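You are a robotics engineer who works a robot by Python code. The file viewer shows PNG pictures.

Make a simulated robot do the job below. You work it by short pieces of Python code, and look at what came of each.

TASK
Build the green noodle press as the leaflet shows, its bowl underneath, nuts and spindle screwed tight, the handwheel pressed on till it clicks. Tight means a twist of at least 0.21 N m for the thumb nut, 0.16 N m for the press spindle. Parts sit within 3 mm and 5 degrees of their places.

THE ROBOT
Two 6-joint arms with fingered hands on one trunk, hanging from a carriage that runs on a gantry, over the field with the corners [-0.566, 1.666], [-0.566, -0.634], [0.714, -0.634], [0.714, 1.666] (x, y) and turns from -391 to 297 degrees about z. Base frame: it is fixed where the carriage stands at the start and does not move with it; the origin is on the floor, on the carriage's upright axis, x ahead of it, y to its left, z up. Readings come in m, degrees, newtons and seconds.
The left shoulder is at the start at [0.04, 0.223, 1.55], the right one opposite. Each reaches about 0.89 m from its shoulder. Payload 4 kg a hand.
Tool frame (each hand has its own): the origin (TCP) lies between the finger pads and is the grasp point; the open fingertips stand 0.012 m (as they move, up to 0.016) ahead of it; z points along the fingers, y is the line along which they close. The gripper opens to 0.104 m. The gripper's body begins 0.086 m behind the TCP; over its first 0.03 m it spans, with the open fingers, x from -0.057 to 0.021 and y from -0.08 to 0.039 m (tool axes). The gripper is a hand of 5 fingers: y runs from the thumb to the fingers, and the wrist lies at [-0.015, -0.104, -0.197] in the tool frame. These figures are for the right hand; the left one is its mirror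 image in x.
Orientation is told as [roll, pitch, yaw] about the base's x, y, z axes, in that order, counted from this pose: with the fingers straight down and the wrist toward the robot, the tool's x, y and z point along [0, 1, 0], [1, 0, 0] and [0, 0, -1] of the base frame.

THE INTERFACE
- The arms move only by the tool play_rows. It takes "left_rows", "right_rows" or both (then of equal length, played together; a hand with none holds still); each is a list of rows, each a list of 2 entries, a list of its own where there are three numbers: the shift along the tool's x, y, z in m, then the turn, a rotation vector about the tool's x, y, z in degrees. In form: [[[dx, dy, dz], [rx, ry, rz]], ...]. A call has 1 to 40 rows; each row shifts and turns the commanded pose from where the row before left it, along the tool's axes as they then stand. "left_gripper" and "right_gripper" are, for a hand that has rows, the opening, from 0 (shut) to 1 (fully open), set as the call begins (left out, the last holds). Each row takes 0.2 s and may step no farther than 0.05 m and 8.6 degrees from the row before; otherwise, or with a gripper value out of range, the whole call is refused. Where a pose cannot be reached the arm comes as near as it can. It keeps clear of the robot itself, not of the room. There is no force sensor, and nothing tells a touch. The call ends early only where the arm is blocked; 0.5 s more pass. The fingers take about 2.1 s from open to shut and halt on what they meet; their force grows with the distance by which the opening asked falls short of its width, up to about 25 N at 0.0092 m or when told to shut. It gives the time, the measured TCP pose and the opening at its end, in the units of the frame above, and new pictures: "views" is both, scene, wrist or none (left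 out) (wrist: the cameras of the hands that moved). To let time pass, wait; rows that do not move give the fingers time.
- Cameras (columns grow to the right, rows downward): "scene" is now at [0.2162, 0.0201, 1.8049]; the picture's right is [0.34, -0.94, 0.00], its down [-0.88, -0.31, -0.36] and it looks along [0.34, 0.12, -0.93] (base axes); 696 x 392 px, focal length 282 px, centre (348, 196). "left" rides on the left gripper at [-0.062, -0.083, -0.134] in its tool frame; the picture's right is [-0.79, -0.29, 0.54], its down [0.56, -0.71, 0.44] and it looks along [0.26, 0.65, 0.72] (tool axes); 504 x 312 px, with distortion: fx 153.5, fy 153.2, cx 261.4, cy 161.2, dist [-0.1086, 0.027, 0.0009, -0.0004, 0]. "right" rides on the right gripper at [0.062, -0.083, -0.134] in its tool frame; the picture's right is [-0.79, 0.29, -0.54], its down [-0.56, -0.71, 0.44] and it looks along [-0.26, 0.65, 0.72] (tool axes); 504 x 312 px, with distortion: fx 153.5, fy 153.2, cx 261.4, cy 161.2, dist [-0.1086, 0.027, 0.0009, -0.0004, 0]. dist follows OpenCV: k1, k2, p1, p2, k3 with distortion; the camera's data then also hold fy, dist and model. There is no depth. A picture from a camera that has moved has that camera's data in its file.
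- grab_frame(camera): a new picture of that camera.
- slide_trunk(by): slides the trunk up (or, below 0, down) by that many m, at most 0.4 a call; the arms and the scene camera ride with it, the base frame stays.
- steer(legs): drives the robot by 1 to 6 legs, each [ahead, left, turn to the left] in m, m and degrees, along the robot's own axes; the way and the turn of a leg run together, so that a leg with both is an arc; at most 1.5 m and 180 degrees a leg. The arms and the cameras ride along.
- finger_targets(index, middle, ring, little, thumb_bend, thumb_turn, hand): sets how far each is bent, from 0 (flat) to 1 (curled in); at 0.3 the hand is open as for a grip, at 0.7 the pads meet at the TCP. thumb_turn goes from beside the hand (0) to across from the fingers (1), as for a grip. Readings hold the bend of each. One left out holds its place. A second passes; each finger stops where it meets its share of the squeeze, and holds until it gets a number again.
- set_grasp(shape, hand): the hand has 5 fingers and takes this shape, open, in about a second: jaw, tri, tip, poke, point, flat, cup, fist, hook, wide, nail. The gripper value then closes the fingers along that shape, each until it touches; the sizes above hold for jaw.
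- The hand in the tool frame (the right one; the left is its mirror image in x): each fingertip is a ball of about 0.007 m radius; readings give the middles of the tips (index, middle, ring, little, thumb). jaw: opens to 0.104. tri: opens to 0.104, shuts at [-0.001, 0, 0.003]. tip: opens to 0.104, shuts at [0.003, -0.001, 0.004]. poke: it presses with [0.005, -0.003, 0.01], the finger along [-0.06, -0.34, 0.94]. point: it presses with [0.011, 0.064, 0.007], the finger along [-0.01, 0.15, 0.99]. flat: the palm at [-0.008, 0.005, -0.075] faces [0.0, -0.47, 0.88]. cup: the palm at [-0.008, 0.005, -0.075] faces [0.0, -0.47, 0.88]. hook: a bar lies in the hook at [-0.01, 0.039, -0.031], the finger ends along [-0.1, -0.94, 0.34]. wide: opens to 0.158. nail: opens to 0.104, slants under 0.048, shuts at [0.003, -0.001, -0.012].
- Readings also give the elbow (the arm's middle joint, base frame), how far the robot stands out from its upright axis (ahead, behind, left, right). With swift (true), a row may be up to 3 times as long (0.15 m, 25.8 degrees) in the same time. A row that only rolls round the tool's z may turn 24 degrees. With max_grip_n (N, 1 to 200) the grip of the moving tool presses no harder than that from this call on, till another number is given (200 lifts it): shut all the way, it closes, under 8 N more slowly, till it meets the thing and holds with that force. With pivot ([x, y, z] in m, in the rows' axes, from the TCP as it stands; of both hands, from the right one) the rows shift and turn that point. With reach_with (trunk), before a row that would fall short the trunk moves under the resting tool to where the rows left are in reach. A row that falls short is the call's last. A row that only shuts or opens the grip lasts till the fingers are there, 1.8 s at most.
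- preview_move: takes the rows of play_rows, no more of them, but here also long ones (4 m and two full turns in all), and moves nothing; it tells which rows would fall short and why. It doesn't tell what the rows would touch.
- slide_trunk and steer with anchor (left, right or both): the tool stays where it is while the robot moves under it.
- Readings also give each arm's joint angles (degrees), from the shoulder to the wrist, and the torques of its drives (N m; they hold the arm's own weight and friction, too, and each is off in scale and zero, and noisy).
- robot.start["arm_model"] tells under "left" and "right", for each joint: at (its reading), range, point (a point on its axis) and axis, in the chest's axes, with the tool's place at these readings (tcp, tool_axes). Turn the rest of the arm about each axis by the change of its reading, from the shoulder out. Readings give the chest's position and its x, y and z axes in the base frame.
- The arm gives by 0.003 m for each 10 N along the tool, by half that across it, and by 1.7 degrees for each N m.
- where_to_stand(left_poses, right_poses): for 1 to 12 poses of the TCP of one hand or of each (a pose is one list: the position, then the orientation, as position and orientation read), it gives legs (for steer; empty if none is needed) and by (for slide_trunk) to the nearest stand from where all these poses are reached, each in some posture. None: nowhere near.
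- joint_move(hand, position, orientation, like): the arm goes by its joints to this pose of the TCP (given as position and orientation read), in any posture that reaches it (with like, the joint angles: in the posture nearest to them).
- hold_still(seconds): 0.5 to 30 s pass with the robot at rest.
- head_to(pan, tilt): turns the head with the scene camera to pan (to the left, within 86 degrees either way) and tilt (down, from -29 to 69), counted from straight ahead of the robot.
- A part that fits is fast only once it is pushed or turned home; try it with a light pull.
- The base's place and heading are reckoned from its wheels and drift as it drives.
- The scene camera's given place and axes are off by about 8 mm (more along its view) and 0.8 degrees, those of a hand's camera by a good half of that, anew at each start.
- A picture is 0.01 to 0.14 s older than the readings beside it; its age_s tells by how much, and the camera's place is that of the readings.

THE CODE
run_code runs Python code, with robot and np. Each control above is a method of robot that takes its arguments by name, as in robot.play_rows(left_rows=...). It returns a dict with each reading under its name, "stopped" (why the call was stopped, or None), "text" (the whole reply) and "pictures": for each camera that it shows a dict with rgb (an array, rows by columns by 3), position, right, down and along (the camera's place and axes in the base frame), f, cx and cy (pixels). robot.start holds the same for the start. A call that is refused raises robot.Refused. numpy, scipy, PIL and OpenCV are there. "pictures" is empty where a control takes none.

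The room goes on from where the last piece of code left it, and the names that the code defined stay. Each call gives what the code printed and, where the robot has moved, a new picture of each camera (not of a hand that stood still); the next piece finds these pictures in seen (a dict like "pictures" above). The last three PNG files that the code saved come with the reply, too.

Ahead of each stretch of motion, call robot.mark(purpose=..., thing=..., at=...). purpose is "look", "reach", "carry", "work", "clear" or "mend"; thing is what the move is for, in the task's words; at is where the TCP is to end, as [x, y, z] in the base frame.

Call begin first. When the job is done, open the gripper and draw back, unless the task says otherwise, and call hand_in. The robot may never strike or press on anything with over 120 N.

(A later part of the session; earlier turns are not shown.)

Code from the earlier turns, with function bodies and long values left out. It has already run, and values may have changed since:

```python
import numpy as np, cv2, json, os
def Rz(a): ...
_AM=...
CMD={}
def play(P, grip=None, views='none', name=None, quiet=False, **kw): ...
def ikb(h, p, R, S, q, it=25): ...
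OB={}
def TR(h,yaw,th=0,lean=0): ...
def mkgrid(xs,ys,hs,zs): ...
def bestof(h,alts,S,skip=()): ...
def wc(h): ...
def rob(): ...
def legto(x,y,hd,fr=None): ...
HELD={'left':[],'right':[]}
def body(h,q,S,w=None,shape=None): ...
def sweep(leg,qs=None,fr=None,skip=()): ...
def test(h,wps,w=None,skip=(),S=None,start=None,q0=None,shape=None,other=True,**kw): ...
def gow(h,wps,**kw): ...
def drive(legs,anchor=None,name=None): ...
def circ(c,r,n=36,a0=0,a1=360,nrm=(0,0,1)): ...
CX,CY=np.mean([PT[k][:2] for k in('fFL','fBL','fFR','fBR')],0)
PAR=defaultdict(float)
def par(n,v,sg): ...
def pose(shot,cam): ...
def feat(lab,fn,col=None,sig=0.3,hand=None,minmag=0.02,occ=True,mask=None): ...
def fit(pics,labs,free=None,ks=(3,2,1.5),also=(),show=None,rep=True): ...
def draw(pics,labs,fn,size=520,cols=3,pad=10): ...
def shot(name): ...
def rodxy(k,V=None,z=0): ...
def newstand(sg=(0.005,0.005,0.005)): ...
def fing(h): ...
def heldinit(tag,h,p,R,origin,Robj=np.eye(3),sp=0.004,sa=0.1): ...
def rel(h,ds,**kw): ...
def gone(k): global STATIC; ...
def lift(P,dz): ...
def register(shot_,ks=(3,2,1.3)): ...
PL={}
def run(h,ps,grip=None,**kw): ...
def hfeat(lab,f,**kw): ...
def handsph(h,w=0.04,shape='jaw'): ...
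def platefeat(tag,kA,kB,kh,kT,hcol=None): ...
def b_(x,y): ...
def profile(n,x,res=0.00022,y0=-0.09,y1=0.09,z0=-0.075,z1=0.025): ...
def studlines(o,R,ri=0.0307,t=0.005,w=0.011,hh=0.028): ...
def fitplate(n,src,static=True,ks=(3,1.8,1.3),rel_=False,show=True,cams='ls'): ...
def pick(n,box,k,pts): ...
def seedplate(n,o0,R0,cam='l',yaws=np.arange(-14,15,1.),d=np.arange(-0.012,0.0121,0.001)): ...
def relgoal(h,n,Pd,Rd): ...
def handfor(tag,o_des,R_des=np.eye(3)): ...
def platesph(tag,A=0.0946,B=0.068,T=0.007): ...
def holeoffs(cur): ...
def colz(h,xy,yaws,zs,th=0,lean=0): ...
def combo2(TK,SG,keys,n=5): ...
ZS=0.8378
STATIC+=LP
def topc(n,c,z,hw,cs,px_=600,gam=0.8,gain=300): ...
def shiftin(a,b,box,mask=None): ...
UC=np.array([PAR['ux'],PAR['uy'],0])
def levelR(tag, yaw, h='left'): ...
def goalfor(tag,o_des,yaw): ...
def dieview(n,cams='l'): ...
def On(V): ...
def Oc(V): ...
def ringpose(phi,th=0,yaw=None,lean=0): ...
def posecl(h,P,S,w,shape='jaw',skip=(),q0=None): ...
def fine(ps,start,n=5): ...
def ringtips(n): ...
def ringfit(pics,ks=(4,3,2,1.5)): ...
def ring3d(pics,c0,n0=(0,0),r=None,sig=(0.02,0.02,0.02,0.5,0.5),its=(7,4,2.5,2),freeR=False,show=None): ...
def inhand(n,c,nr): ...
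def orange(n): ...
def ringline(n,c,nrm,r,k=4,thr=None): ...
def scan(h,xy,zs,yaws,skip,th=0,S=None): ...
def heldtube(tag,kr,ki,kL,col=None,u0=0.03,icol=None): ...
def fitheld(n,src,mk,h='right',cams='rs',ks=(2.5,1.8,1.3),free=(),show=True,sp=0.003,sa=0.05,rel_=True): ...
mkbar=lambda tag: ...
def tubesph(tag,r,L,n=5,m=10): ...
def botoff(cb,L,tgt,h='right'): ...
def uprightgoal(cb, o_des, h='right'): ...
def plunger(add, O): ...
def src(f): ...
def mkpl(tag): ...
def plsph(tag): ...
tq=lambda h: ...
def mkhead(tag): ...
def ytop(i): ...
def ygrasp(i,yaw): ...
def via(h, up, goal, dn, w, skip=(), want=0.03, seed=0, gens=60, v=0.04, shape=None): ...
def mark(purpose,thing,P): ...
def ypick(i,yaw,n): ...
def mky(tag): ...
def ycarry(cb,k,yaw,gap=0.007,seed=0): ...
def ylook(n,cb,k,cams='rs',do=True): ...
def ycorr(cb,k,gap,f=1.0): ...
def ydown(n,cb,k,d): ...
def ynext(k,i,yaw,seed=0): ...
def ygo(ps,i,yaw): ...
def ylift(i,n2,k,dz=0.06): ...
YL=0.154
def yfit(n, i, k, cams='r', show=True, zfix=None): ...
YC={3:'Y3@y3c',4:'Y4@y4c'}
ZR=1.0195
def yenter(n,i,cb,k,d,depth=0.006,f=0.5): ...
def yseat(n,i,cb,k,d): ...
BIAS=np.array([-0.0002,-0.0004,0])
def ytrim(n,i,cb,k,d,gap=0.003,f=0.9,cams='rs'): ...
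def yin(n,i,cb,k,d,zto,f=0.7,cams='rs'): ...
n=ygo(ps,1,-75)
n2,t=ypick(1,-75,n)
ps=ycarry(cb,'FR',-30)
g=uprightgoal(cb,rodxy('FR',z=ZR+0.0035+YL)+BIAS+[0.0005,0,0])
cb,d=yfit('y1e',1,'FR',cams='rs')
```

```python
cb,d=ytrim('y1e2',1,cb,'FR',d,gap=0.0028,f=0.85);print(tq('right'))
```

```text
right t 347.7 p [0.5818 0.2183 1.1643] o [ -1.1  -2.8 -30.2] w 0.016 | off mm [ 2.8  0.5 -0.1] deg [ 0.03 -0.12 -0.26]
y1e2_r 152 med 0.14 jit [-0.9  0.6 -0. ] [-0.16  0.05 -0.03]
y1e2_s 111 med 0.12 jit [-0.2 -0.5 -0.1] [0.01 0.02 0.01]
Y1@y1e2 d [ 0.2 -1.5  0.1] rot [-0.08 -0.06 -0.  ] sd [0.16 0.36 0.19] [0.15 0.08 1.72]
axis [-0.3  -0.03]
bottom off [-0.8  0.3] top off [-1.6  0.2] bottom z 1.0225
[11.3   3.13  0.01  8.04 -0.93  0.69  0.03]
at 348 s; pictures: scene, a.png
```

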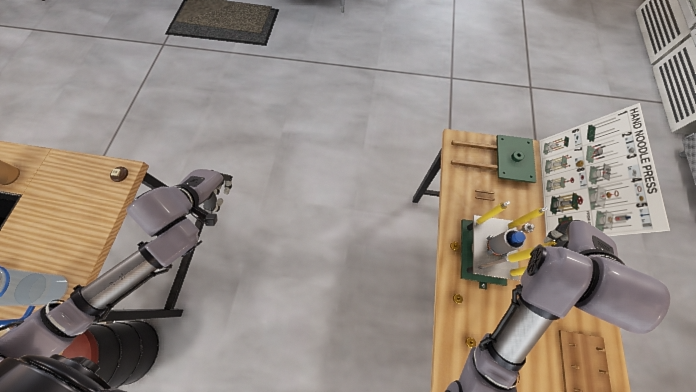

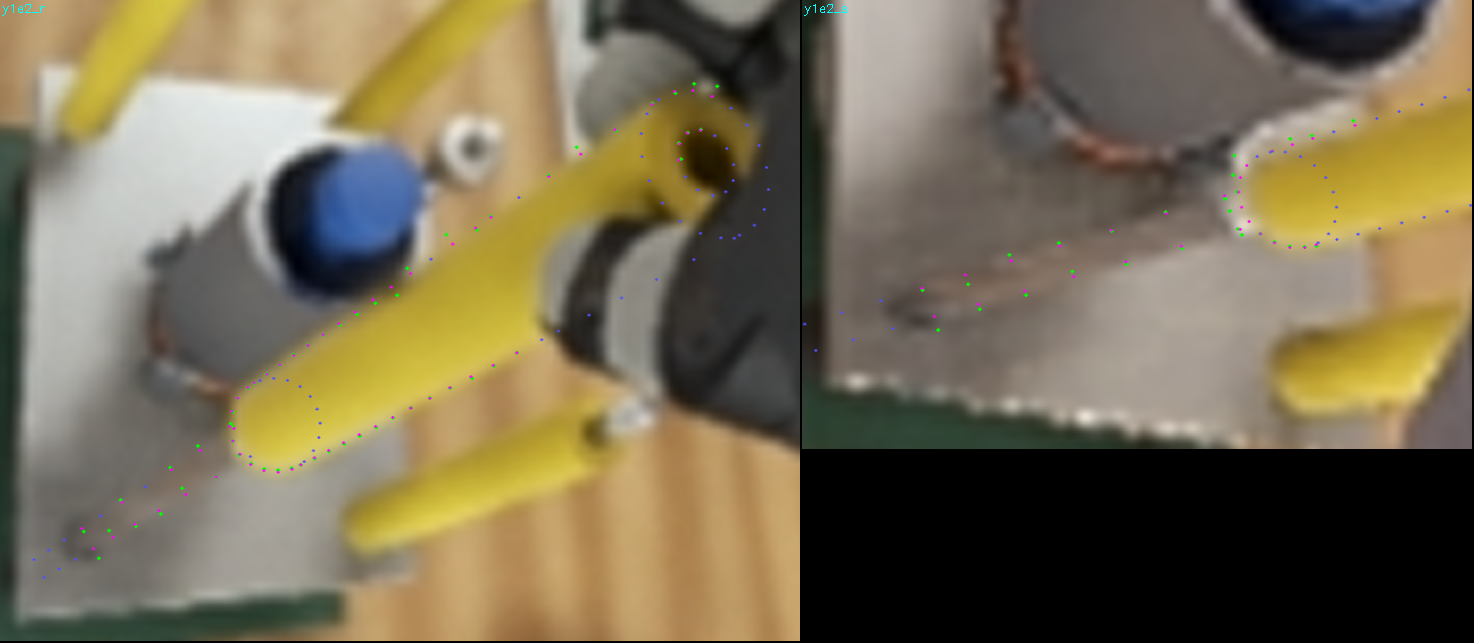

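```python
cb,d,ok=yin('y1f',1,cb,'FR',d,1.0145,f=0.4);print(ok)
if ok: cb,d,ok=yin('y1f2',1,cb,'FR',d,0.9995,f=0.6);print(ok)
```

```text
right t 348.8 p [0.5817 0.2167 1.1547] o [ -1.1  -2.8 -30.2] w 0.0157 | off mm [ 2.5 -0.8 -1.7] deg [ 0.03 -0.12 -0.26]
y1f_r 147 med 0.11 jit [-0.5 -0.1 -0. ] [-0.05  0.05 -0.07]
y1f_s 112 med 0.12 jit [-0.  -0.  -0.3] [0.01 0.01 0.  ]
Y1@y1f d [ 0.1 -1.3  0.1] rot [-0.17 -0.24 -0.  ] sd [0.17 0.33 0.19] [0.14 0.09 1.72]
axis [-0.59 -0.11]
bottom off [-0.3 -1.1] top off [-1.9 -1.4] bottom z 1.0135
short mm -1.0 dtq [ 0.1 -0.1 -0.2  0.1  0.  -0.   0. ]
True
right t 350.4 p [0.5805 0.2182 1.1422] o [ -1.2  -2.7 -30.2] w 0.0159 | off mm [ 1.2  0.3 -0.2] deg [-0.01  0.01 -0.27]
y1f2_r 154 med 0.11 jit [-0.1  0.3  0.5] [-0.09 -0.03 -0.02]
y1f2_s 107 med 0.12 jit [ 0.1 -0.2 -0.3] [ 0.01  0.01 -0.01]
Y1@y1f2 d [ 0.1 -1.5  0.1] rot [ 0.02  0.1  -0.  ] sd [0.15 0.3  0.19] [0.13 0.08 1.72]
axis [-0.45 -0.07]
bottom off [-0.7 -0.5] top off [-1.9 -0.7] bottom z 1.0002
short mm 0.7 dtq [-0.5 -1.3  0.1 -0.  -0.2  0.  -0. ]
True
at 350 s; pictures: scene, right, a.png
```

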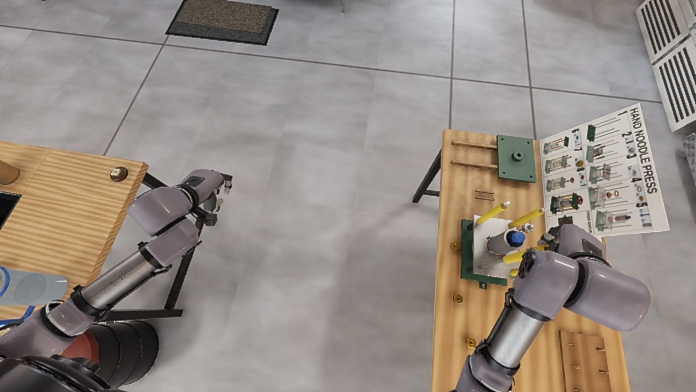

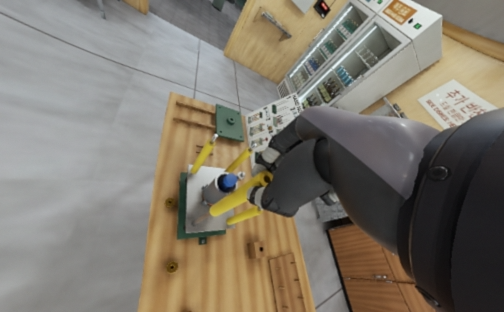

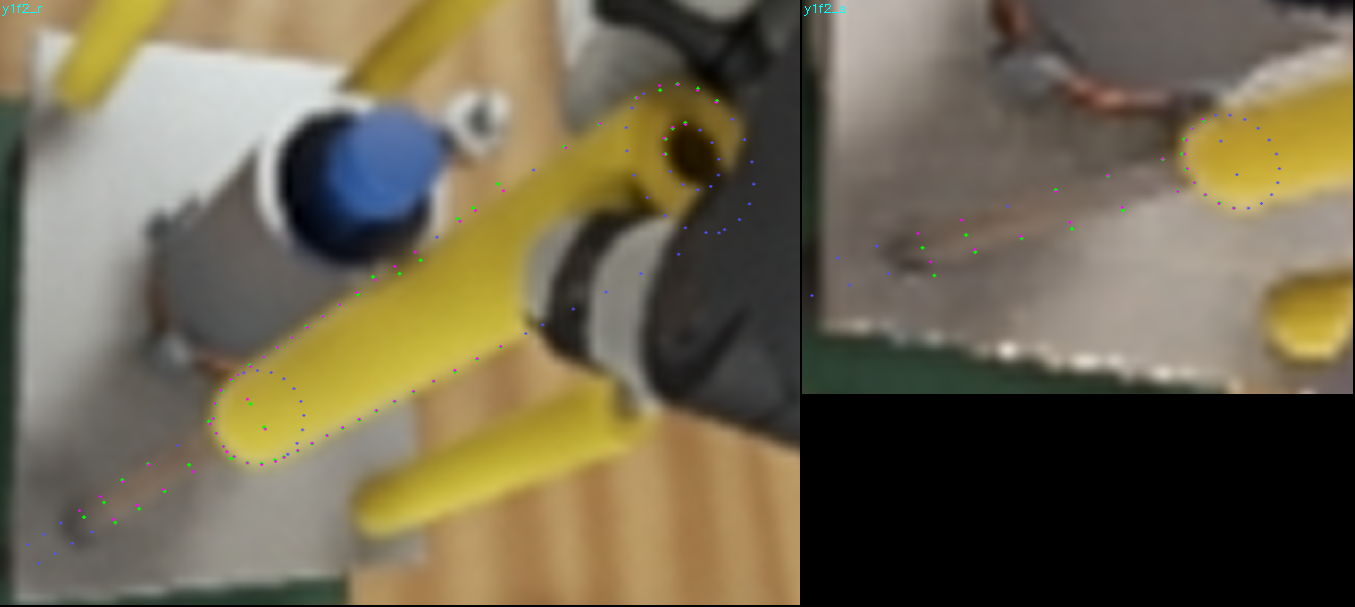

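```python
t0=tq('right');rel('right',[[0.0004,0,-0.006]],v=0.006,ease=False);dt=tq('right')-t0;print(dt.round(1))
assert dt[3]>-1.2
d=d+[0,0,-0.006]
yseat('y1g',1,cb,'FR',d)
```

```text
right t 351.1 p [0.5813 0.2181 1.1364] o [ -1.2  -2.8 -30.2] w 0.0163 | off mm [1.6 0.2 0. ] deg [-0.06 -0.07 -0.27]
[ 0.1  0.   0.1  0.3  0.  -0.   0. ]
right t 352.9 p [0.5817 0.2178 0.9817] o [ -1.1  -2.7 -30.2] w 0.0156 | off mm [ 1.1 -0.4 -2.2] deg [ 0.08 -0.04 -0.26]
[ 9.25  1.82 -0.14 10.52 -1.42  0.58  0.02]
right t 353.7 p [0.5831 0.2183 0.9791] o [ -1.1  -2.8 -30.2] w 0.0158 | off mm [2.5 0.1 0.2] deg [ 0.03 -0.12 -0.26]
dtq [-0.4  0.6  0.  -1.7  0.4 -0.2  0. ]
right w 0.0158 bend [0.66, 0.66, 1.0, 1.0, 0.64, 1.0] tips [[6.8, 13.2, 2.8], [-10.4, 12.6, 3.4], [1.2, -12.9, 2.5]]
y1g_r 116 med 0.11 jit [-0.6  0.1  0.7] [-0.08  0.03  0.01]
Y1@y1g d [ 0.3 -1.1  0.1] rot [0.32 0.33 0.  ] sd [0.15 0.4  0.19] [0.17 0.09 1.72]
axis [-0.09 -0.05]
bottom off [0.2 0.2] top off [-0.1  0.1] bottom z 0.8378
at 354 s; pictures: scene, right, a.png
```

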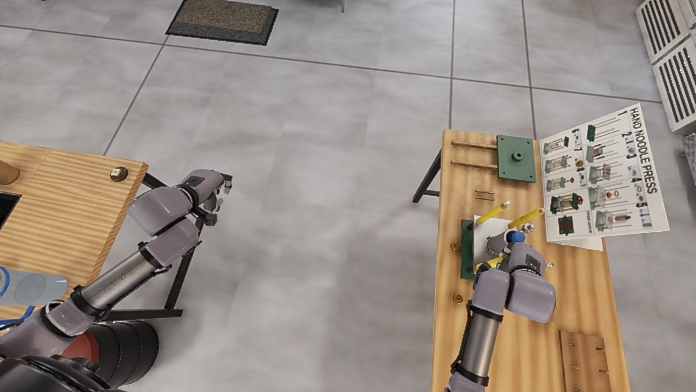

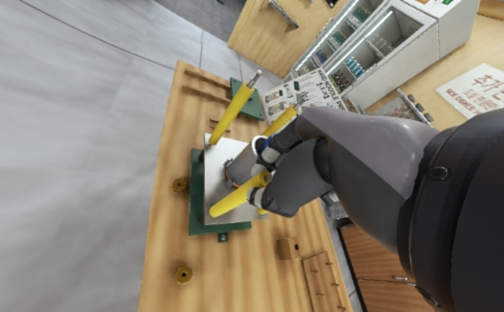

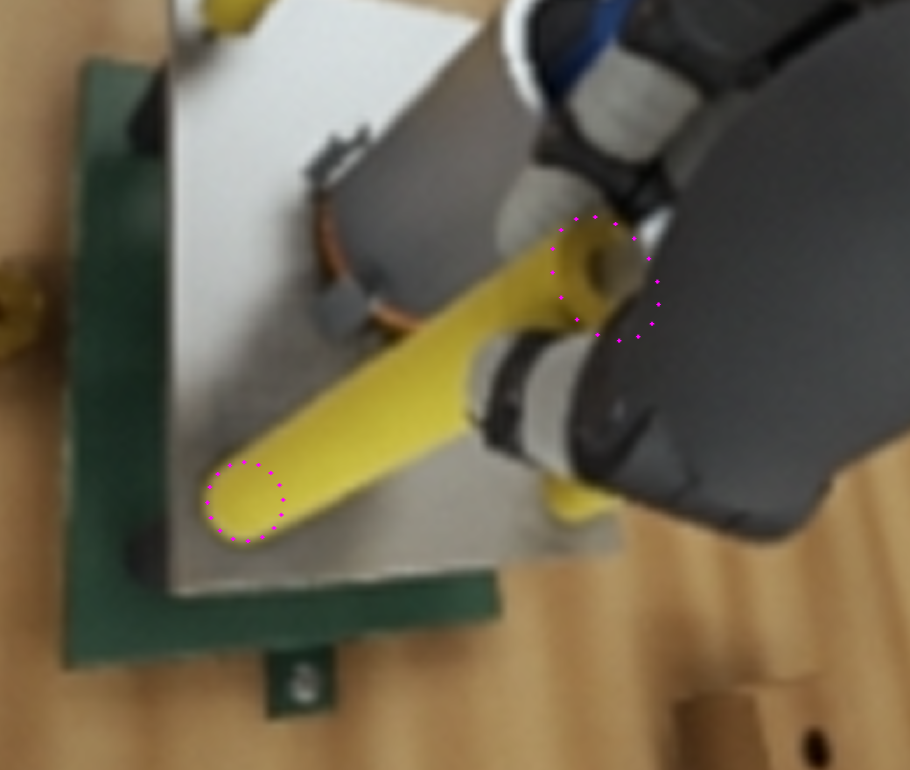

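```python
def yawrange(h,xy,z,S,y0,mg=8,step=10,q5m=14,ret=False):
    # contiguous yaw range about the heading+y0 for each stand; all stands share one heading
    hd=S[0,2];n=len(S);g=_AM[h]['rng'];p=np.array([xy[0],xy[1],z])
    def okf(q,e): 
        m=np.minimum(q-g[:,0],g[:,1]-q);m[:,2]=np.minimum(m[:,2],q[:,2]-17)
        return (e<1e-3)&(m.min(1)>mg)&(q[:,4]<-q5m)
    q0,e,_,_=ikb(h,p,TR(h,hd+y0),S,np.tile([10,20,70,0,-45,0.],(n,1)),it=40);ok0=okf(q0,e);out=[];Js=[]
    for sg in(-1,1):
        q=q0.copy();ok=ok0.copy();lim=np.zeros(n);J=np.zeros(n)
        for k in range(1,24):
            i=np.where(ok)[0]
            if len(i)==0: break
            qq,e,_,_=ikb(h,p,TR(h,hd+y0+sg*k*step),S[i],q[i],it=10);dq=np.abs(qq-q[i]).max(1)
            o=okf(qq,e)&(dq<2.6*step);ok[i]=o;lim[i[o]]=k*step;q[i]=qq
        out.append(hd+y0+sg*lim)
    return np.where(ok0,out[0],np.nan),np.where(ok0,out[1],np.nan)
xs=np.arange(0.0,0.66,0.06);ys=np.arange(-0.7,-0.05,0.06)
for dz in (0.42,0.5,0.58,0.66):
    S=mkgrid(-xs,-ys,[0],[1.015+dz]);best=np.zeros(len(S))
    for y0 in(-40,0,40):
        lo,hi=yawrange('right',(0,0),1.015,S,y0);best=np.fmax(best,hi-lo)
    print('chest above TCP',dz,' cols y',ys.round(2));print('\n'.join('%.2f '%x+' '.join('%4d'%v for v in r) for x,r in zip(xs,best.reshape(len(xs),-1))))
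```

```text
chest above TCP 0.42  cols y [-0.7  -0.64 -0.58 -0.52 -0.46 -0.4  -0.34 -0.28 -0.22 -0.16 -0.1 ]
0.00    0    0    0    0    0    0    0    0    0    0    0
0.06    0    0    0    0    0    0    0    0    0    0    0
0.12    0    0    0    0    0    0    0    0    0    0    0
0.18    0    0    0    0    0    0    0    0    0    0    0
0.24    0    0    0    0    0    0    0    0    0    0    0
0.30   40    0    0    0    0   60   50    0    0    0    0
0.36   50   50   50   50   60  100  190  120   70    0    0
0.42  170  180  180  180  180  180  180  130   80   30    0
0.48  120  170  200  190  180  180  170  170   80   40    0
0.54   70  130  160  200  210  190  180  180   90   60    0
0.60    0   60  110  140  170  200  210  220  140  100   70
0.66    0    0   20   80  110  130  140  150  150   80   50
chest above TCP 0.5  cols y [-0.7  -0.64 -0.58 -0.52 -0.46 -0.4  -0.34 -0.28 -0.22 -0.16 -0.1 ]
0.00    0    0    0    0    0    0    0    0    0    0    0
0.06    0    0    0    0    0    0    0    0    0    0    0
0.12    0    0    0    0    0    0    0    0    0    0    0
0.18   30    0    0    0    0   70  100   40    0    0    0
0.24   30   70    0    0   80  110  230  140   90    0    0
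0.30  130  110  100  100  120  220  220  130   90   50    0
0.36  130  160  120  210  220  210  210  140   90   50    0
0.42  130  180  230  220  210  210  210  200   90   60    0
0.48   80  130  180  220  230  220  210  210  110   80    0
0.54    0   80  130  160  190  220  250  260  160  120    0
0.60    0    0   60  100  130  160  170  180  180   90   60
0.66    0    0    0    0   60   90  100  110  120   80   40
chest above TCP 0.58  cols y [-0.7  -0.64 -0.58 -0.52 -0.46 -0.4  -0.34 -0.28 -0.22 -0.16 -0.1 ]
0.00    0    0    0    0    0    0    0    0    0    0    0
0.06    0    0    0    0    0    0    0    0    0    0    0
0.12    0   90    0    0    0    0  100   90  110   80    0
0.18    0  100  120  120  110  270  260  170  110   80    0
0.24  120  150  130  130  260  260  250  170  110   80    0
0.30  110  150  160  260  250  250  250  170  120   80    0
0.36  120  170  230  280  260  240  240  240  120   90    0
0.42   70  120  170  220  280  270  260  240  130  100    0
0.48    0   70  120  170  200  230  250  280  180  130  100
0.54    0    0   70  100  140  160  170  190  190  100   70
0.60    0    0    0    0   70  100  110  120  120   90   50
0.66    0    0    0    0    0    0   10   40   40   30    0
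chest above TCP 0.66  cols y [-0.7  -0.64 -0.58 -0.52 -0.46 -0.4  -0.34 -0.28 -0.22 -0.16 -0.1 ]
0.00    0    0   90  120  130    0    0    0    0    0    0
0.06    0    0  100  130  140  130  130  140  150  130    0
0.12    0   30  120  120  120  130  150  140  150  130    0
0.18    0   30   60  130  130  160  310  300  140  130    0
0.24    0   30  140  150  320  310  300  300  170  120    0
0.30    0  100  130  260  310  310  310  300  180  140    0
0.36    0   70  140  190  250  300  310  310  210  160  110
0.42    0   10  100  140  180  210  240  260  190  130   90
0.48    0    0    0   80  120  140  170  180  180  110   60
0.54    0    0    0    0   40   80  100  110  120  110   40
0.60    0    0    0    0    0    0    0   10    0    0    0
0.66    0    0    0    0    0    0    0    0    0    0    0
at 354 s; pictures: none, as the robot has not moved
```

```python
OB['YSFR']=('c',*rodxy('FR')[:2],0.01,ZS,ZS+0.155)
print({k:round(PAR[k],4) for k in PAR if k[0] in 'gN' and ':' not in k},OB['N1'],OB['green'],OB['spindle'],OB['spindle2'],OB['wheel'])
import time;t_=time.time()
res=[]
for hd in (-10.7,-30,-50):
    G=mkgrid(np.arange(0.14,0.62,0.06),np.arange(0.5,0.86,0.05),[hd],[0])
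    rng_={}
    for cz in (1.48,1.55,1.62):
        S=G.copy();S[:,3]=cz
        rng_[cz]=np.min([np.fmax.reduce([np.subtract(*yawrange('right',rodxy(k),1.015,S,y0,step=15)[::-1]) for y0 in(-30,30)]+[np.zeros(len(S))]) for k in('FL','FR','BL','BR')],axis=0)
    i=np.where(np.max(list(rng_.values()),axis=0)>=195)[0];G=G[i];pk={}
    for nm,xy,z in(('N2',(0.4866,0.2518),0.757),('N3',(0.364,0.21),0.757),('N4',(0.182,-0.008),0.757),('wheel',(0.172,0.223),0.77),('spindle',(0.7487,0.0365),0.80)):
        pk[nm]={}
        for cz in(1.38,1.48):
            S=G.copy();S[:,3]=cz
            pk[nm][cz]=bestof('right',colz('right',xy,range(-180,61,30),[z,z+0.06]),S,skip=(nm,'spindle2'))[0]
    for j,ii in enumerate(i): res.append((G[j,:3].round(2),[int(rng_[c][ii]) for c in rng_],{nm:[int(pk[nm][c][j]) for c in pk[nm]] for nm in pk}))
print(time.time()-t_,len(res))
res.sort(key=lambda r:-min(min(max(v) for v in r[2].values()),15)*20-max(r[1]))
for r_ in res[:22]: print(r_)
```

```text
{'gx': np.float64(1.0387), 'gy': np.float64(0.0453), 'ga': np.float64(-0.0007), 'gz': np.float64(0.7731), 'gA': np.float64(0.0946), 'gB': np.float64(0.068), 'gh': np.float64(0.0048), 'gH': np.float64(0.0075), 'gZ': np.float64(0.7915), 'Nz': np.float64(0.7595), 'Nh': np.float64(0.0036), 'N1x': np.float64(0.6598), 'N1y': np.float64(0.2657), 'N2x': np.float64(0.4866), 'N2y': np.float64(0.2518), 'N3x': np.float64(0.3639), 'N3y': np.float64(0.2103), 'N4x': np.float64(0.1818), 'N4y': np.float64(-0.0078)} ('c', np.float64(0.6598184037629761), np.float64(0.2657194404779756), 0.015, 0.741, np.float64(0.7595200364629227)) ('b', array([1.0375, 0.0453, 0.769 ]), [0.0945, 0.068, 0.005]) ('c', np.float64(0.7487), np.float64(0.0365), 0.0175, 0.779, 0.805) ('c', np.float64(0.7487), np.float64(0.0365), 0.007, 0.741,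 0.826) ('c', 0.172, 0.2229, 0.052, 0.7425, 0.778)
37.2393434047699 17
(array([  0.32,   0.6 , -10.7 ]), [195, 210, 180], {'N2': [26, 41], 'N3': [22, 25], 'N4': [6, 23], 'wheel': [0, 12], 'spindle': [19, -1]})
(array([  0.56,   0.65, -30.  ]), [60, 225, 255], {'N2': [22, 33], 'N3': [13, 27], 'N4': [19, -1], 'wheel': [-1, 9], 'spindle': [-1, 18]})
(array([  0.32,   0.55, -10.7 ]), [120, 150, 210], {'N2': [22, 36], 'N3': [12, 23], 'N4': [-1, 20], 'wheel': [0, 11], 'spindle': [17, 15]})
(array([  0.38,   0.6 , -10.7 ]), [75, 225, 255], {'N2': [19, 32], 'N3': [15, 24], 'N4': [-1, 17], 'wheel': [-1, 6], 'spindle': [20, 20]})
(array([  0.5 ,   0.65, -30.  ]), [120, 150, 240], {'N2': [29, 41], 'N3': [20, 32], 'N4': [23, -1], 'wheel': [-1, 10], 'spindle': [6, -1]})
(array([  0.38,   0.55, -10.7 ]), [15, 150, 255], {'N2': [19, 30], 'N3': [14, 19], 'N4': [-1, 14], 'wheel': [0, 5], 'spindle': [28, 11]})
(array([  0.38,   0.65, -10.7 ]), [60, 225, 210], {'N2': [23, 34], 'N3': [15, 25], 'N4': [-1, 10], 'wheel': [-1, 6], 'spindle': [17, -1]})
(array([  0.5,   0.7, -30. ]), [195, 210, 195], {'N2': [34, 41], 'N3': [20, 36], 'N4': [23, -1], 'wheel': [-1, 13], 'spindle': [5, -1]})
(array([  0.44,   0.6 , -10.7 ]), [0, 105, 255], {'N2': [14, 23], 'N3': [12, 20], 'N4': [-1, 14], 'wheel': [-1, 2], 'spindle': [34, 16]})
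(array([  0.44,   0.55, -10.7 ]), [0, 150, 255], {'N2': [8, 22], 'N3': [12, 18], 'N4': [-1, 9], 'wheel': [-1, 0], 'spindle': [43, 32]})
(array([  0.56,   0.7 , -30.  ]), [60, 225, 240], {'N2': [25, 39], 'N3': [15, 29], 'N4': [19, -1], 'wheel': [0, 13], 'spindle': [0, -1]})
(array([  0.44,   0.7 , -30.  ]), [180, 195, 150], {'N2': [36, 45], 'N3': [28, 36], 'N4': [31, -1], 'wheel': [-1, 18], 'spindle': [2, -1]})
(array([  0.56,   0.75, -30.  ]), [60, 225, 180], {'N2': [29, 34], 'N3': [19, 33], 'N4': [-1, -1], 'wheel': [-1, 19], 'spindle': [12, -1]})
(array([  0.32,   0.65, -10.7 ]), [195, 210, 150], {'N2': [32, 44], 'N3': [25, 28], 'N4': [0, 20], 'wheel': [-1, 12], 'spindle': [-1, -1]})
(array([  0.5 ,   0.75, -30.  ]), [195, 195, 135], {'N2': [39, 37], 'N3': [27, 37], 'N4': [13, -1], 'wheel': [8, 18], 'spindle': [-1, -1]})
(array([  0.5,   0.8, -30. ]), [195, 150, 90], {'N2': [35, 34], 'N3': [29, 34], 'N4': [-1, -1], 'wheel': [-1, 22], 'spindle': [-1, -1]})
(array([  0.56,   0.8 , -30.  ]), [60, 195, 135], {'N2': [37, 38], 'N3': [23, 30], 'N4': [-1, -1], 'wheel': [-1, 19], 'spindle': [-1, -1]})
at 354 s; pictures: none, as the robot has not moved
```

```python
SA=np.array([0.34,0.58,-10.7,1.48]);SP=np.array([0.63,0.55,-10.7,1.48])
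GB=np.array([PAR['gx'],PAR['gy'],PAR['gZ']]);yaws=list(range(-105,61,15))
for S_ in (SP,SP+[0,-0.03,0,0],SP+[0.03,0,0,0],SP+[0,0,0,-0.05]): print('pick',S_,{y:v for y,v in scan('right',GB,[0.7875,0.9],yaws,('green',),S=S_).items() if v>0})
print('place',{y:v for y,v in scan('right',UC,[1.08,1.015],yaws,(),S=SA).items() if v>0})
OB['gtop']=('b',np.array([CX,CY,0.997]),[0.0946,0.068,0.005])
for S_ in (SA,SA+[0,0,0,-0.08]):
  for th in (-20,-25,-30,-35):
    for yw in (-10,0,10,20):
        P=(np.array([PAR['N1x'],PAR['N1y'],0.757]),TR('right',yw,th));r_=posecl('right',P,S_,0.04,'tip',skip=('N1','table'))
        if r_[1]<1e-3 and r_[3][0][0]>0.002: print(S_[3],th,yw,r_)
OB.pop('gtop')
```

```text
pick [  0.63   0.55 -10.7    1.48] {-75: 2, -60: 10, -45: 15, -30: 13, -15: 17, 0: 19}
pick [  0.63   0.52 -10.7    1.48] {-75: 8, -60: 15, -45: 19, -30: 15, -15: 18, 0: 24, 15: 19}
pick [  0.66   0.55 -10.7    1.48] {-90: 6, -75: 15, -60: 21, -45: 18, -30: 15, -15: 18, 0: 25, 15: 20}
pick [  0.63   0.55 -10.7    1.43] {-105: 8, -90: 19, -75: 20, -15: 3, 0: 22, 15: 34, 30: 23}
place {-105: 4, -90: 12, -75: 18, -60: 20, -45: 16, -30: 13, -15: 12, 0: 12, 15: 14, 30: 17, 45: 21, 60: 26}
1.48 -20 20 (array([-11.,  -3.,  71.,   6., -19., -44.]), 0.0, 20, [(0.0049, 'splate', 'f3'), (0.0081, 'base', 't4')])
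1.48 -25 0 (array([ -9.,  -4.,  55., -80., -15.,  52.]), 0.0, 19, [(0.0022, 'splate', 'f3'), (0.006, 'bowl', 'f3')])
1.48 -25 10 (array([-10.,  -3.,  56., -71.,  -8.,  38.]), 0.0, 20, [(0.0055, 'splate', 'f3'), (0.0103, 'bowl', 'd3')])
1.48 -25 20 (array([-11.,  -5.,  67.,  -9., -12., -34.]), 0.0, 18, [(0.0079, 'base', 't4'), (0.0094, 'splate', 'f3')])
1.48 -30 -10 (array([ -6.,  -6.,  50., -90., -27.,  65.]), 0.0, 17, [(0.0046, 'splate', 'f3'), (0.0067, 'bowl', 'f3')])
1.48 -30 0 (array([ -9.,  -4.,  52., -94., -19.,  63.]), 0.0, 19, [(0.0075, 'splate', 'f3'), (0.0098, 'bowl', 'f3')])
1.48 -30 10 (array([ -10.,   -1.,   54., -100.,  -10.,   65.]), 0.0, 22, [(0.0108, 'splate', 'f3'), (0.0123, 'base', 't4')])
1.48 -35 -10 (array([ -5.,  -7.,  46., -98., -32.,  70.]), 0.0, 16, [(0.009, 'splate', 'f3'), (0.0109, 'bowl', 'f3')])
1.48 -35 0 (array([  -8.,   -4.,   50., -103.,  -23.,   70.]), 0.0, 19, [(0.011, 'splate', 'f3'), (0.0139, 'bowl', 'f3')])
1.48 -35 10 (array([ -10.,   -1.,   53., -113.,  -14.,   74.]), 0.0, 22, [(0.0121, 'base', 't4'), (0.0135, 'splate', 'f3')])
1.48 -35 20 (array([ -11.,    4.,   57., -138.,   -4.,   97.]), 0.0, 26, [(0.0074, 'base', 't4'), (0.0162, 'splate', 'd3')])
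1.4 -20 20 (array([-17.,  -4.,  93.,   3., -34., -42.]), 0.0, 19, [(0.0049, 'splate', 'f3'), (0.0081, 'base', 't4')])
1.4 -25 0 (array([-16., -10.,  82., -42., -27.,   5.]), 0.0, 13, [(0.0022, 'splate', 'f3'), (0.006, 'bowl', 'f3')])
1.4 -25 10 (array([-17.,  -9.,  86., -24., -26., -18.]), 0.0, 14, [(0.0055, 'splate', 'f3'), (0.0103, 'bowl', 'd3')])
1.4 -25 20 (array([-18.,  -7.,  91.,  -4., -29., -41.]), 0.0, 16, [(0.0079, 'base', 't4'), (0.0094, 'splate', 'f3')])
1.4 -30 -10 (array([-14., -12.,  75., -66., -33.,  31.]), 0.0, 11, [(0.0046, 'splate', 'f3'), (0.0067, 'bowl', 'f3')])
1.4 -30 0 (array([-16., -11.,  78., -57., -26.,  17.]), 0.0, 12, [(0.0075, 'splate', 'f3'), (0.0098, 'bowl', 'f3')])
1.4 -30 10 (array([-18., -10.,  82., -39., -22.,  -7.]), 0.0, 13, [(0.0107, 'splate', 'f3'), (0.0123, 'base', 't4')])
1.4 -30 20 (array([-19.,  -8.,  88., -14., -23., -36.]), 0.0, 15, [(0.0076, 'base', 't4'), (0.0128, 'splate', 't3')])
1.4 -35 -10 (array([-14., -12.,  72., -76., -34.,  38.]), 0.0, 11, [(0.009, 'splate', 'f3'), (0.0109, 'bowl', 'f3')])
1.4 -35 0 (array([-16., -11.,  75., -72., -26.,  28.]), 0.0, 12, [(0.011, 'splate', 'f3'), (0.0139, 'bowl', 'f3')])
1.4 -35 10 (array([-18.,  -9.,  78., -61., -18.,  12.]), 0.0, 14, [(0.0121, 'base', 't4'), (0.0135, 'splate', 'f3')])
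1.4 -35 20 (array([-19.,  -9.,  83., -31., -16., -23.]), 0.0, 14, [(0.0074, 'base', 't4'), (0.0162, 'splate', 'd3')])
at 354 s; pictures: none, as the robot has not moved
```

```python
SP=np.array([0.64,0.53,-10.7,rob()[3]]);SA=np.array([0.325,0.59,-10.7,rob()[3]])
HELD['right']=[]
up=(wc('right')[0]+[0,-0.012,0.095],TR('right',-20))
q=test('right',[lift(wc('right'),0.055),up],w=0.054,v=0.035)
leg=legto(*SP[:3]);print(leg);sweep(leg,{'right':q})
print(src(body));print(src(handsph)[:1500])
```

```text
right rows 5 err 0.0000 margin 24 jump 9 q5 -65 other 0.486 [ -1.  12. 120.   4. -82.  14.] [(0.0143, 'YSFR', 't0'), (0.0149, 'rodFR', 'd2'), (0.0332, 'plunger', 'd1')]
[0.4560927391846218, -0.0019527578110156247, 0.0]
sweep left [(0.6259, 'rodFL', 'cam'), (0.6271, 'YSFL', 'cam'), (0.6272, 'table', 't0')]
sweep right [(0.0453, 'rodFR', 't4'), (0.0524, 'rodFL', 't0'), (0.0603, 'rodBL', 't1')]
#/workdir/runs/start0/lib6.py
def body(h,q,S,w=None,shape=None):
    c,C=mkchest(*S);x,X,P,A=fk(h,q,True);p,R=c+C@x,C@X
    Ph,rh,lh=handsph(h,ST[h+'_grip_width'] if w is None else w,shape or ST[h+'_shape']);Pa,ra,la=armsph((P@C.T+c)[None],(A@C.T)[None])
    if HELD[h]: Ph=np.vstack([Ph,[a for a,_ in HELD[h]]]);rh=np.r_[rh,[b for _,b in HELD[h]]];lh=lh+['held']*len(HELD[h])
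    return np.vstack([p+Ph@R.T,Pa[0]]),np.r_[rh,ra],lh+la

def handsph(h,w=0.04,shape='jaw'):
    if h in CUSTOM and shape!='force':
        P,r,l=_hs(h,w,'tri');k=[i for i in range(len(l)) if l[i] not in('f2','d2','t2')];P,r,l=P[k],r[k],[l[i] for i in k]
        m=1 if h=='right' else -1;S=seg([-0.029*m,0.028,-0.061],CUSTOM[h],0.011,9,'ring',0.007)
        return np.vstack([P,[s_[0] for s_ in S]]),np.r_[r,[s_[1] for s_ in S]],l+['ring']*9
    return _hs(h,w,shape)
at 354 s; pictures: none, as the robot has not moved
```

```python
mark('clear','yellow spacer',up)
play({'right':[CMD['right']]},0.056/0.104)
gow('right',[lift(wc('right'),0.055),up],v=0.035)
mark('reach','green top plate',(GB+[0,0,-0.004],TR('right',-5)))
r=drive([leg]);newstand();shot('gA')
register('gA')
print(rob(),wc('right')[0])
draw(['gA_s','gA_r'],STATIC,'a.png',size=900)
```

```text
right t 355.4 p [0.584  0.2178 0.9788] o [ -1.1  -2.8 -30.2] w 0.0549 | off mm [ 3.4 -0.4 -0.1] deg [ 0.03 -0.12 -0.26]
right t 356.9 p [0.5835 0.2043 1.0735] o [  0.1   0.  -19.9] w 0.0549 | off mm [ 2.9 -1.9 -0.4] deg [ 0.09 -0.03  0.09]
left t 359.7 p [1.0772 0.8773 1.0393] o [ 2.5  0.2 -1.3] w 0.0148 | off mm [0. 0. 0.] deg [0. 0. 0.]
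right t 359.7 p [1.035  0.1148 1.0732] o [  0.   -0.1 -20.1] w 0.0549 | off mm [0. 0. 0.] deg [0. 0. 0.]
robot [0.6489, 0.5281, -11.0] stand 11 []
gA_s 44 med 0.13 jit [-0.2  0.1 -0.1] [ 0.01  0.02 -0.  ]
gA_r 63 med 0.14 jit [ 0.5 -0.2 -0.6] [-0.01 -0.02 -0.01]
stand 11 [ 0.4 -0.2] -0.054
[  0.6489   0.5281 -11.       1.4802] [1.0354 0.1143 1.0732]
at 360 s; pictures: scene, right, left, a.png
```

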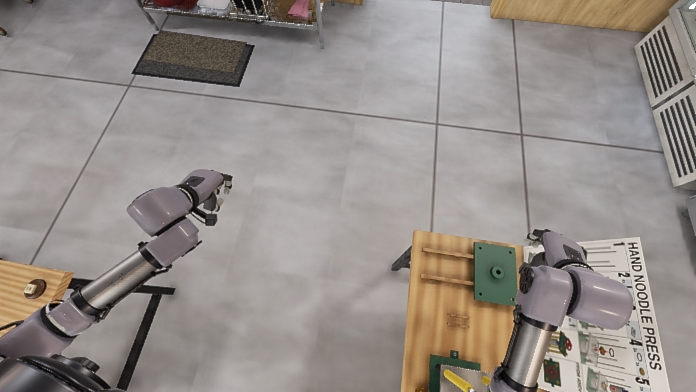

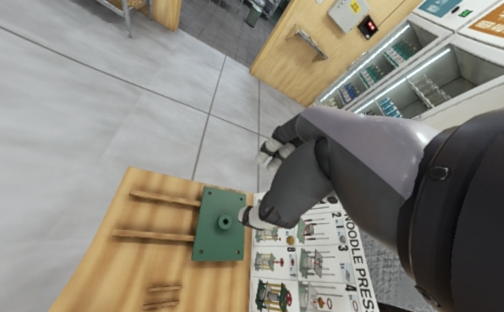

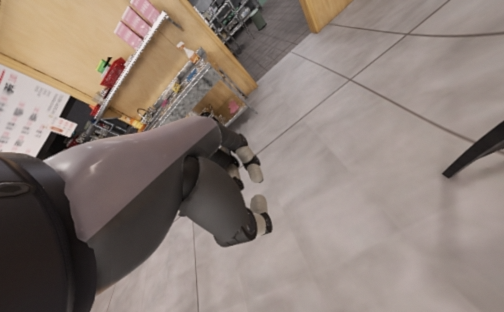

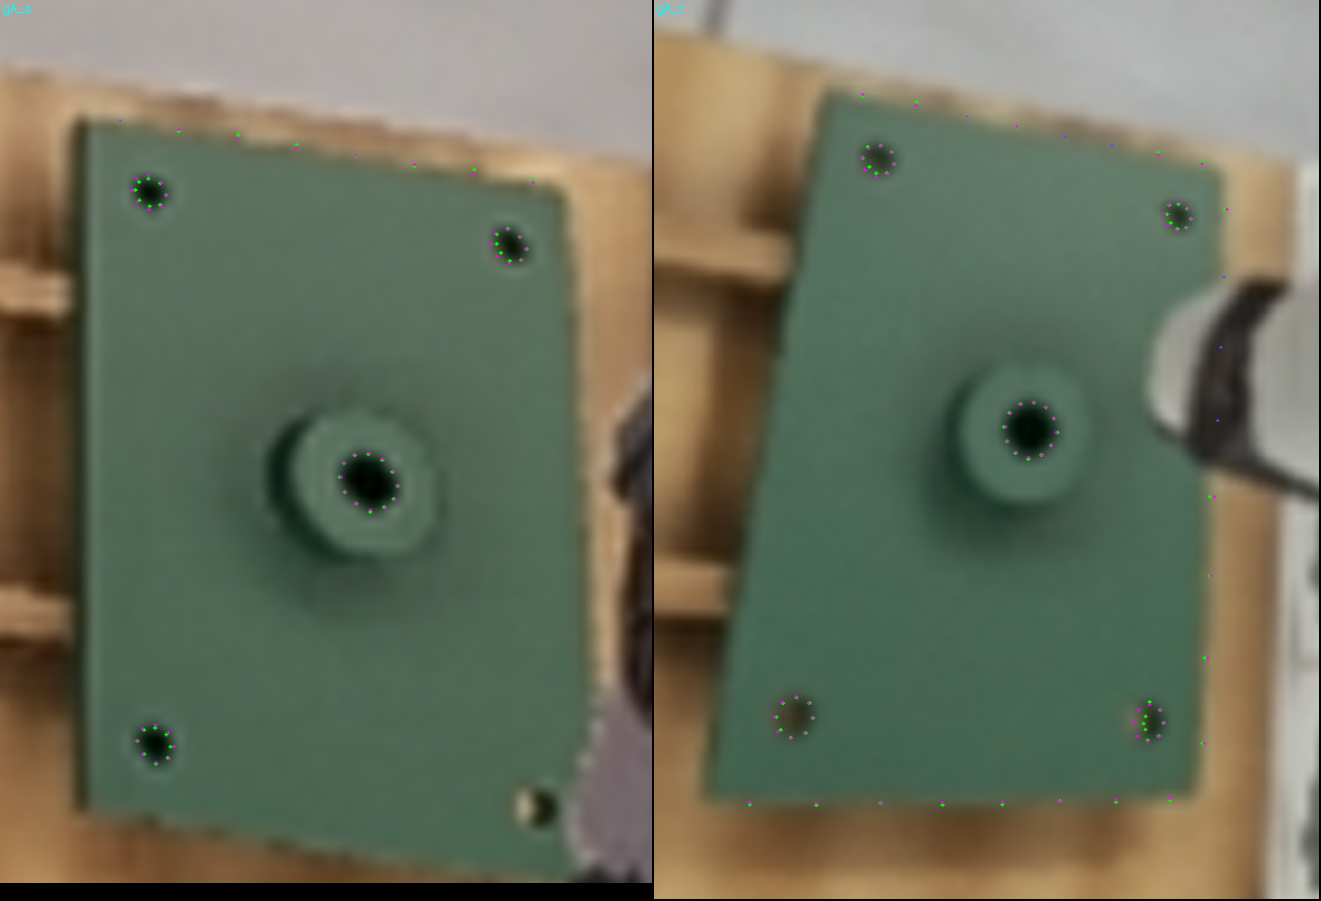

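```python
OB['boss']=('c',GB[0],GB[1],0.019,0.773,GB[2])
Rg=TR('right',-5)
gG=(GB-Rg@np.array([-0.001,0.0005,0])+[0,0,-0.004],Rg)
print(posecl('right',gG,rob(),0.056,'tri',skip=('boss',)))
ps=via('right',0,lift(gG,0.024),0.012,0.056,want=0.03,v=0.045)
r=run('right',ps);shot('gB')
par('gR',0.019,0.002)
feat('green.R0',lambda V,c:circ([V['gx'],V['gy'],V['gZ']],V['gR'],28),col=None,minmag=0.006)
fit(['gB_r','gB_s','gA_r','gA_s'],STATIC+['green.R0'],free=lambda k:k.startswith('j:gB:') or k in('gR','gZ'),ks=(2.5,1.8,1.3));print(PAR['gR'],PAR['gZ'])
Pm,Rm=pose('gB','right');print('boss in tool',(Rm.T@(GB-Pm)*1000).round(1))
draw(['gB_r','gB_s'],STATIC+['green.R0'],'a.png',size=900)
```

```text
(array([ 10.,  15.,  54.,  35., -31., -29.]), 0.0, 38, [(0.0026, 'green', 't1'), (0.0356, 'table', 't1')])
right plan rows 7 len 0.26 (direct 0.26) minclear 0.026 lack 0.000 margin 25 q5 -37 q [  5.  17.  66.  30. -37. -21.]
right rows 24 err 0.0000 margin 26 jump 4 q5 -35 [  7.  16.  62.  32. -35. -23.] [(0.0161, 'boss', 't1'), (0.0265, 'green', 't1'), (0.0479, 'rodBL', 'fore')]
right t 361.8 p [1.0385 0.048  0.8133] o [ 0.1  0.1 -5.2] w 0.0549 | off mm [0.6 1.1 1.8] deg [ 0.11  0.09 -0.25]
gB_r 75 med 0.21 jit [-0.4  0.1 -0.1] [-0.01 -0.01  0.07]
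gB_s 63 med 0.23 jit [ 0.1  0.1 -0.1] [ 0.   -0.    0.01]
gA_r 91 med 0.15 jit [ 0.5 -0.2 -0.6] [-0.01 -0.02 -0.01]
gA_s 72 med 0.14 jit [-0.2  0.1 -0.1] [ 0.01  0.02 -0.  ]
0.018931972122592098 0.7905213757263114
boss in tool [-2.1  0.8 22. ]
at 362 s; pictures: scene, right, a.png
```

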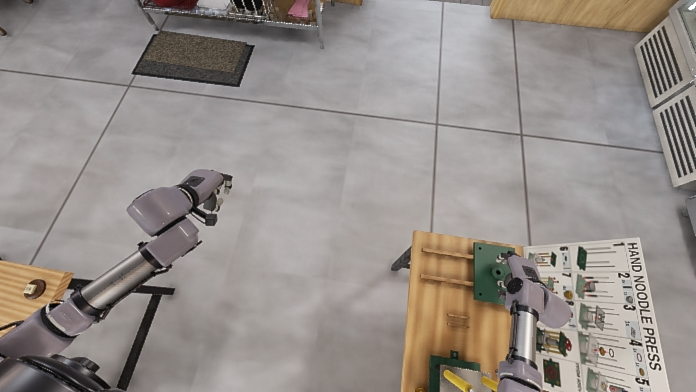

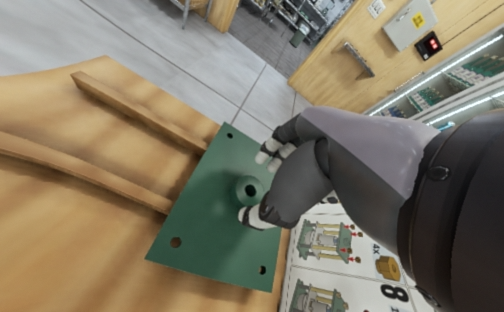

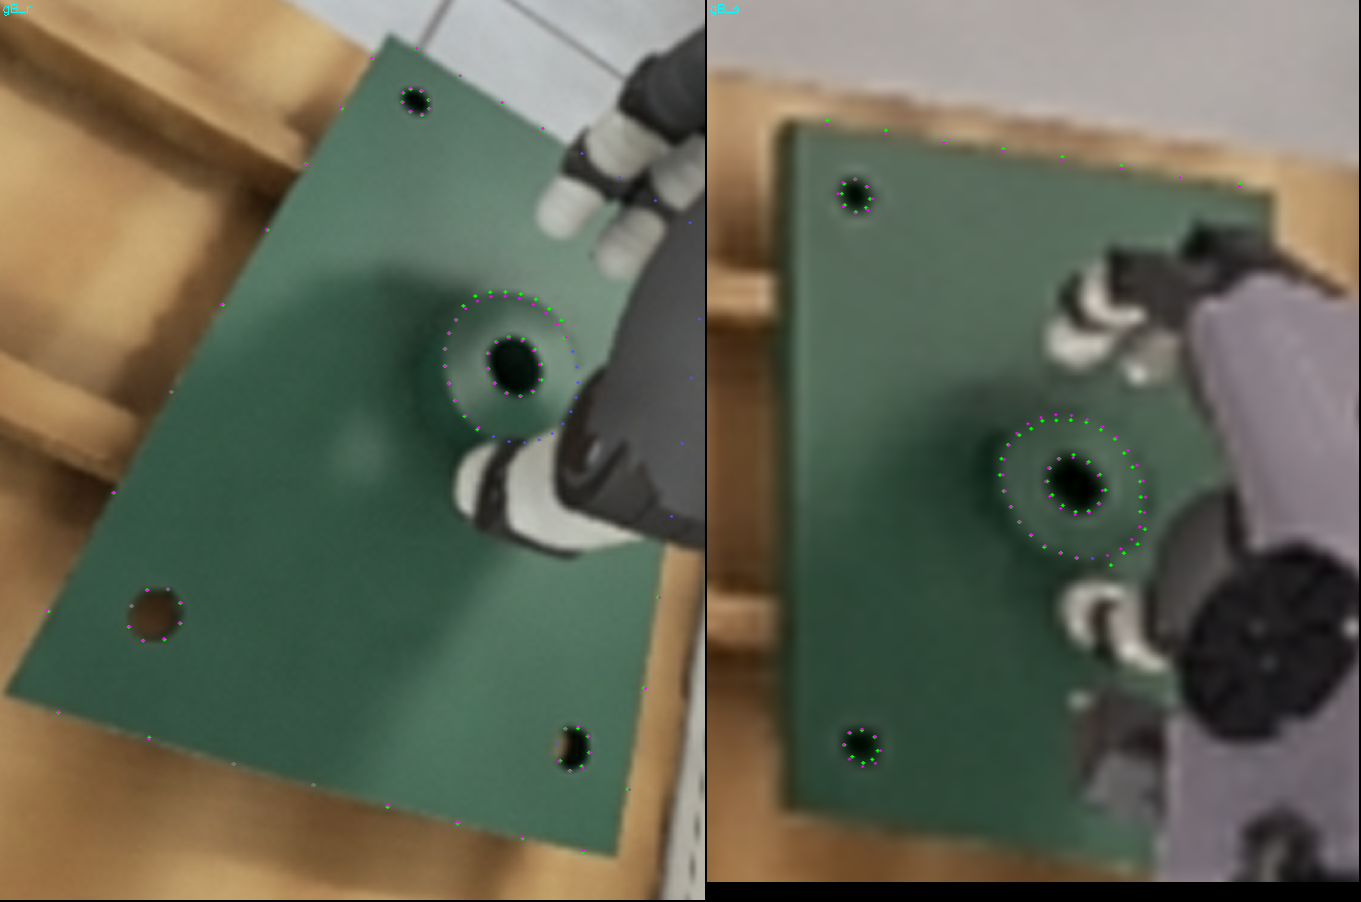

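```python
g=relgoal('right','gB',np.r_[gG[0][:2],0.7865],Rg)
t0=tq('right');r=gow('right',[lift(g,0.012),g],v=0.011,blend=0.006);print((tq('right')-t0).round(1));shot('gC')
fit(['gC_r','gC_s'],STATIC,free=lambda k:k.startswith('j:gC:'),ks=(2.5,1.8,1.3))
Pm,Rm=pose('gC','right');print(Pm,'boss in tool',(Rm.T@(GB-Pm)*1000).round(1))
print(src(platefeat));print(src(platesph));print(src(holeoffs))
```

```text
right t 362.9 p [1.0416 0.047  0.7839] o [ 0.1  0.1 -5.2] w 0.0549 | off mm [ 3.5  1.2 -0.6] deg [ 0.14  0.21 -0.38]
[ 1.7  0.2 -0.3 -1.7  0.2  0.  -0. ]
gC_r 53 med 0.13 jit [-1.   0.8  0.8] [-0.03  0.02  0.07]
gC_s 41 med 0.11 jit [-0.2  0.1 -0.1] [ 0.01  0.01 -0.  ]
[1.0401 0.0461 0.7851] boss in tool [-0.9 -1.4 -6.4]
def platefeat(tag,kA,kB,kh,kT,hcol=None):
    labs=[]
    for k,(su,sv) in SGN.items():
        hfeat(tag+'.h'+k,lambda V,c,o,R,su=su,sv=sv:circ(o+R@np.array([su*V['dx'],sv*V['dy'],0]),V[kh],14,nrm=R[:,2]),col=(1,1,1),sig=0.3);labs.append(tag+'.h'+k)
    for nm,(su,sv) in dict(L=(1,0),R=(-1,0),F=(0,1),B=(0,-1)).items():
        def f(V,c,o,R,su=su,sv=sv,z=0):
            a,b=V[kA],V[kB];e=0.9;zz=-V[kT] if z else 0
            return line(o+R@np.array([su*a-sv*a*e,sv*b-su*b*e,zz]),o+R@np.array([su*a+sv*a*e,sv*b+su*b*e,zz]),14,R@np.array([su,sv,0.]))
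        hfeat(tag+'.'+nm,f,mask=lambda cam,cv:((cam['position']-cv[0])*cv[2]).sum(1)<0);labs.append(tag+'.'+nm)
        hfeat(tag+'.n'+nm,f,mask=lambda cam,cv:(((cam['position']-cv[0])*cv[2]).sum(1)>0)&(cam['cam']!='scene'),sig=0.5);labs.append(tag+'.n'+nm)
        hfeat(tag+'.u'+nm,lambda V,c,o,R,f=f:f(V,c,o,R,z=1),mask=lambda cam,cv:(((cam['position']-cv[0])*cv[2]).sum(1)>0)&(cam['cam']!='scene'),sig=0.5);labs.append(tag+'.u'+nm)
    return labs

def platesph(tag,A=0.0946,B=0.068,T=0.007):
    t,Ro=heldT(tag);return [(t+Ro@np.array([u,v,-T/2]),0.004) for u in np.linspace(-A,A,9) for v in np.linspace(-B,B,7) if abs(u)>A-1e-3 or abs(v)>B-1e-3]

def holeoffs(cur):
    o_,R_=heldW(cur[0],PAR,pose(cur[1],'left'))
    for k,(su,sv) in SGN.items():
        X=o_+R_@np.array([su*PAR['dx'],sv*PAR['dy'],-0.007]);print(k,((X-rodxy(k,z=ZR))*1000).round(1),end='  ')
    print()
at 363 s; pictures: scene, right
```

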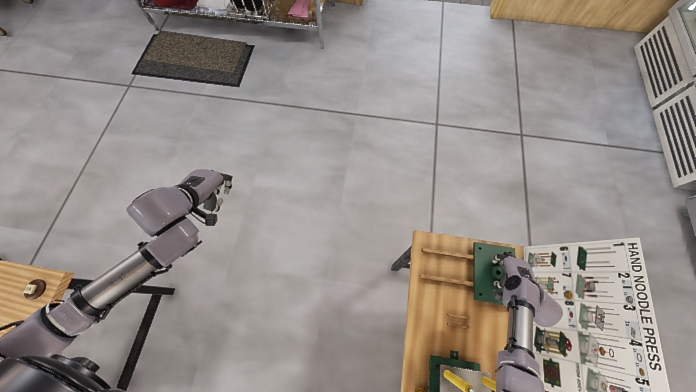

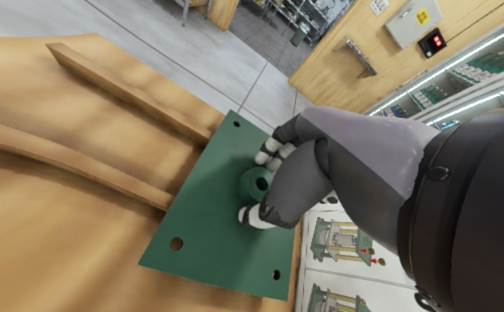

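```python
play({'right':[CMD['right']]},0.025/0.104,max_grip_n=25);fing('right');t0=tq('right')
GP=np.array([PAR['gx'],PAR['gy'],PAR['gz']]);par('gT',0.010,0.002)
heldinit('G@gC','right',*pose('gC','right'),GP,Rz(np.degrees(PAR['ga'])))
gone('green');OB.pop('boss')
mark('carry','green top plate',(np.r_[UC[:2],1.014],Rg))
rel('right',[[0,0,0.02]],v=0.01);fing('right');print((tq('right')-t0).round(2))
def mkg(tag):
    L=[l for l in platefeat(tag,'gA','gB','gh','gT') if l.split('.')[1][0] not in 'nu']
    hfeat(tag+'.H',lambda V,c,o,R:circ(o+R[:,2]*(V['gZ']-V['gz']),V['gH'],14,nrm=R[:,2]),col=(1,1,1));return L+[tag+'.H']
shot('gD');cb=fitheld('gD',('G@gC','gC'),mkg,cams='rs',ks=(4,2.5,1.5))
```

```text
right t 364.2 p [1.0385 0.0455 0.7841] o [ 0.2  0.1 -5.2] w 0.0309 | off mm [ 0.4 -0.3 -0.4] deg [ 0.24  0.2  -0.38]
right w 0.0309 bend [0.59, 0.6, 0.99, 0.99, 0.57, 1.0] tips [[6.8, 22.5, 3.1], [-10.0, 20.8, 3.5], [0.6, -23.0, 2.7]]
right t 366.2 p [1.0398 0.0451 0.8052] o [-0.1  0.1 -5.1] w 0.0301 | off mm [ 1.7 -0.7  0.7] deg [-0.06  0.23 -0.28]
right w 0.0301 bend [0.58, 0.58, 1.0, 1.0, 0.57, 1.0] tips [[6.7, 21.8, 4.2], [-10.3, 21.8, 3.9], [-0.7, -24.6, 3.6]]
[ 2.16  2.93  0.02  4.09 -0.14  0.21  0.09]
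gD_r 86 med 0.14 jit [0.4 0.1 0. ] [ 0.   -0.03 -0.05]
gD_s 73 med 0.25 jit [-0.2 -0.1 -0. ] [-0.    0.01  0.  ]
origin [1.0413 0.0433 0.7923] axis [1.4  0.41]
G@gD d [ 1.8 -0.9 -1. ] rot [-0.37  1.39  0.95] sd [0.05 0.06 0.1 ] [0.17 0.12 0.04]
at 366 s; pictures: scene, right, a.png
```

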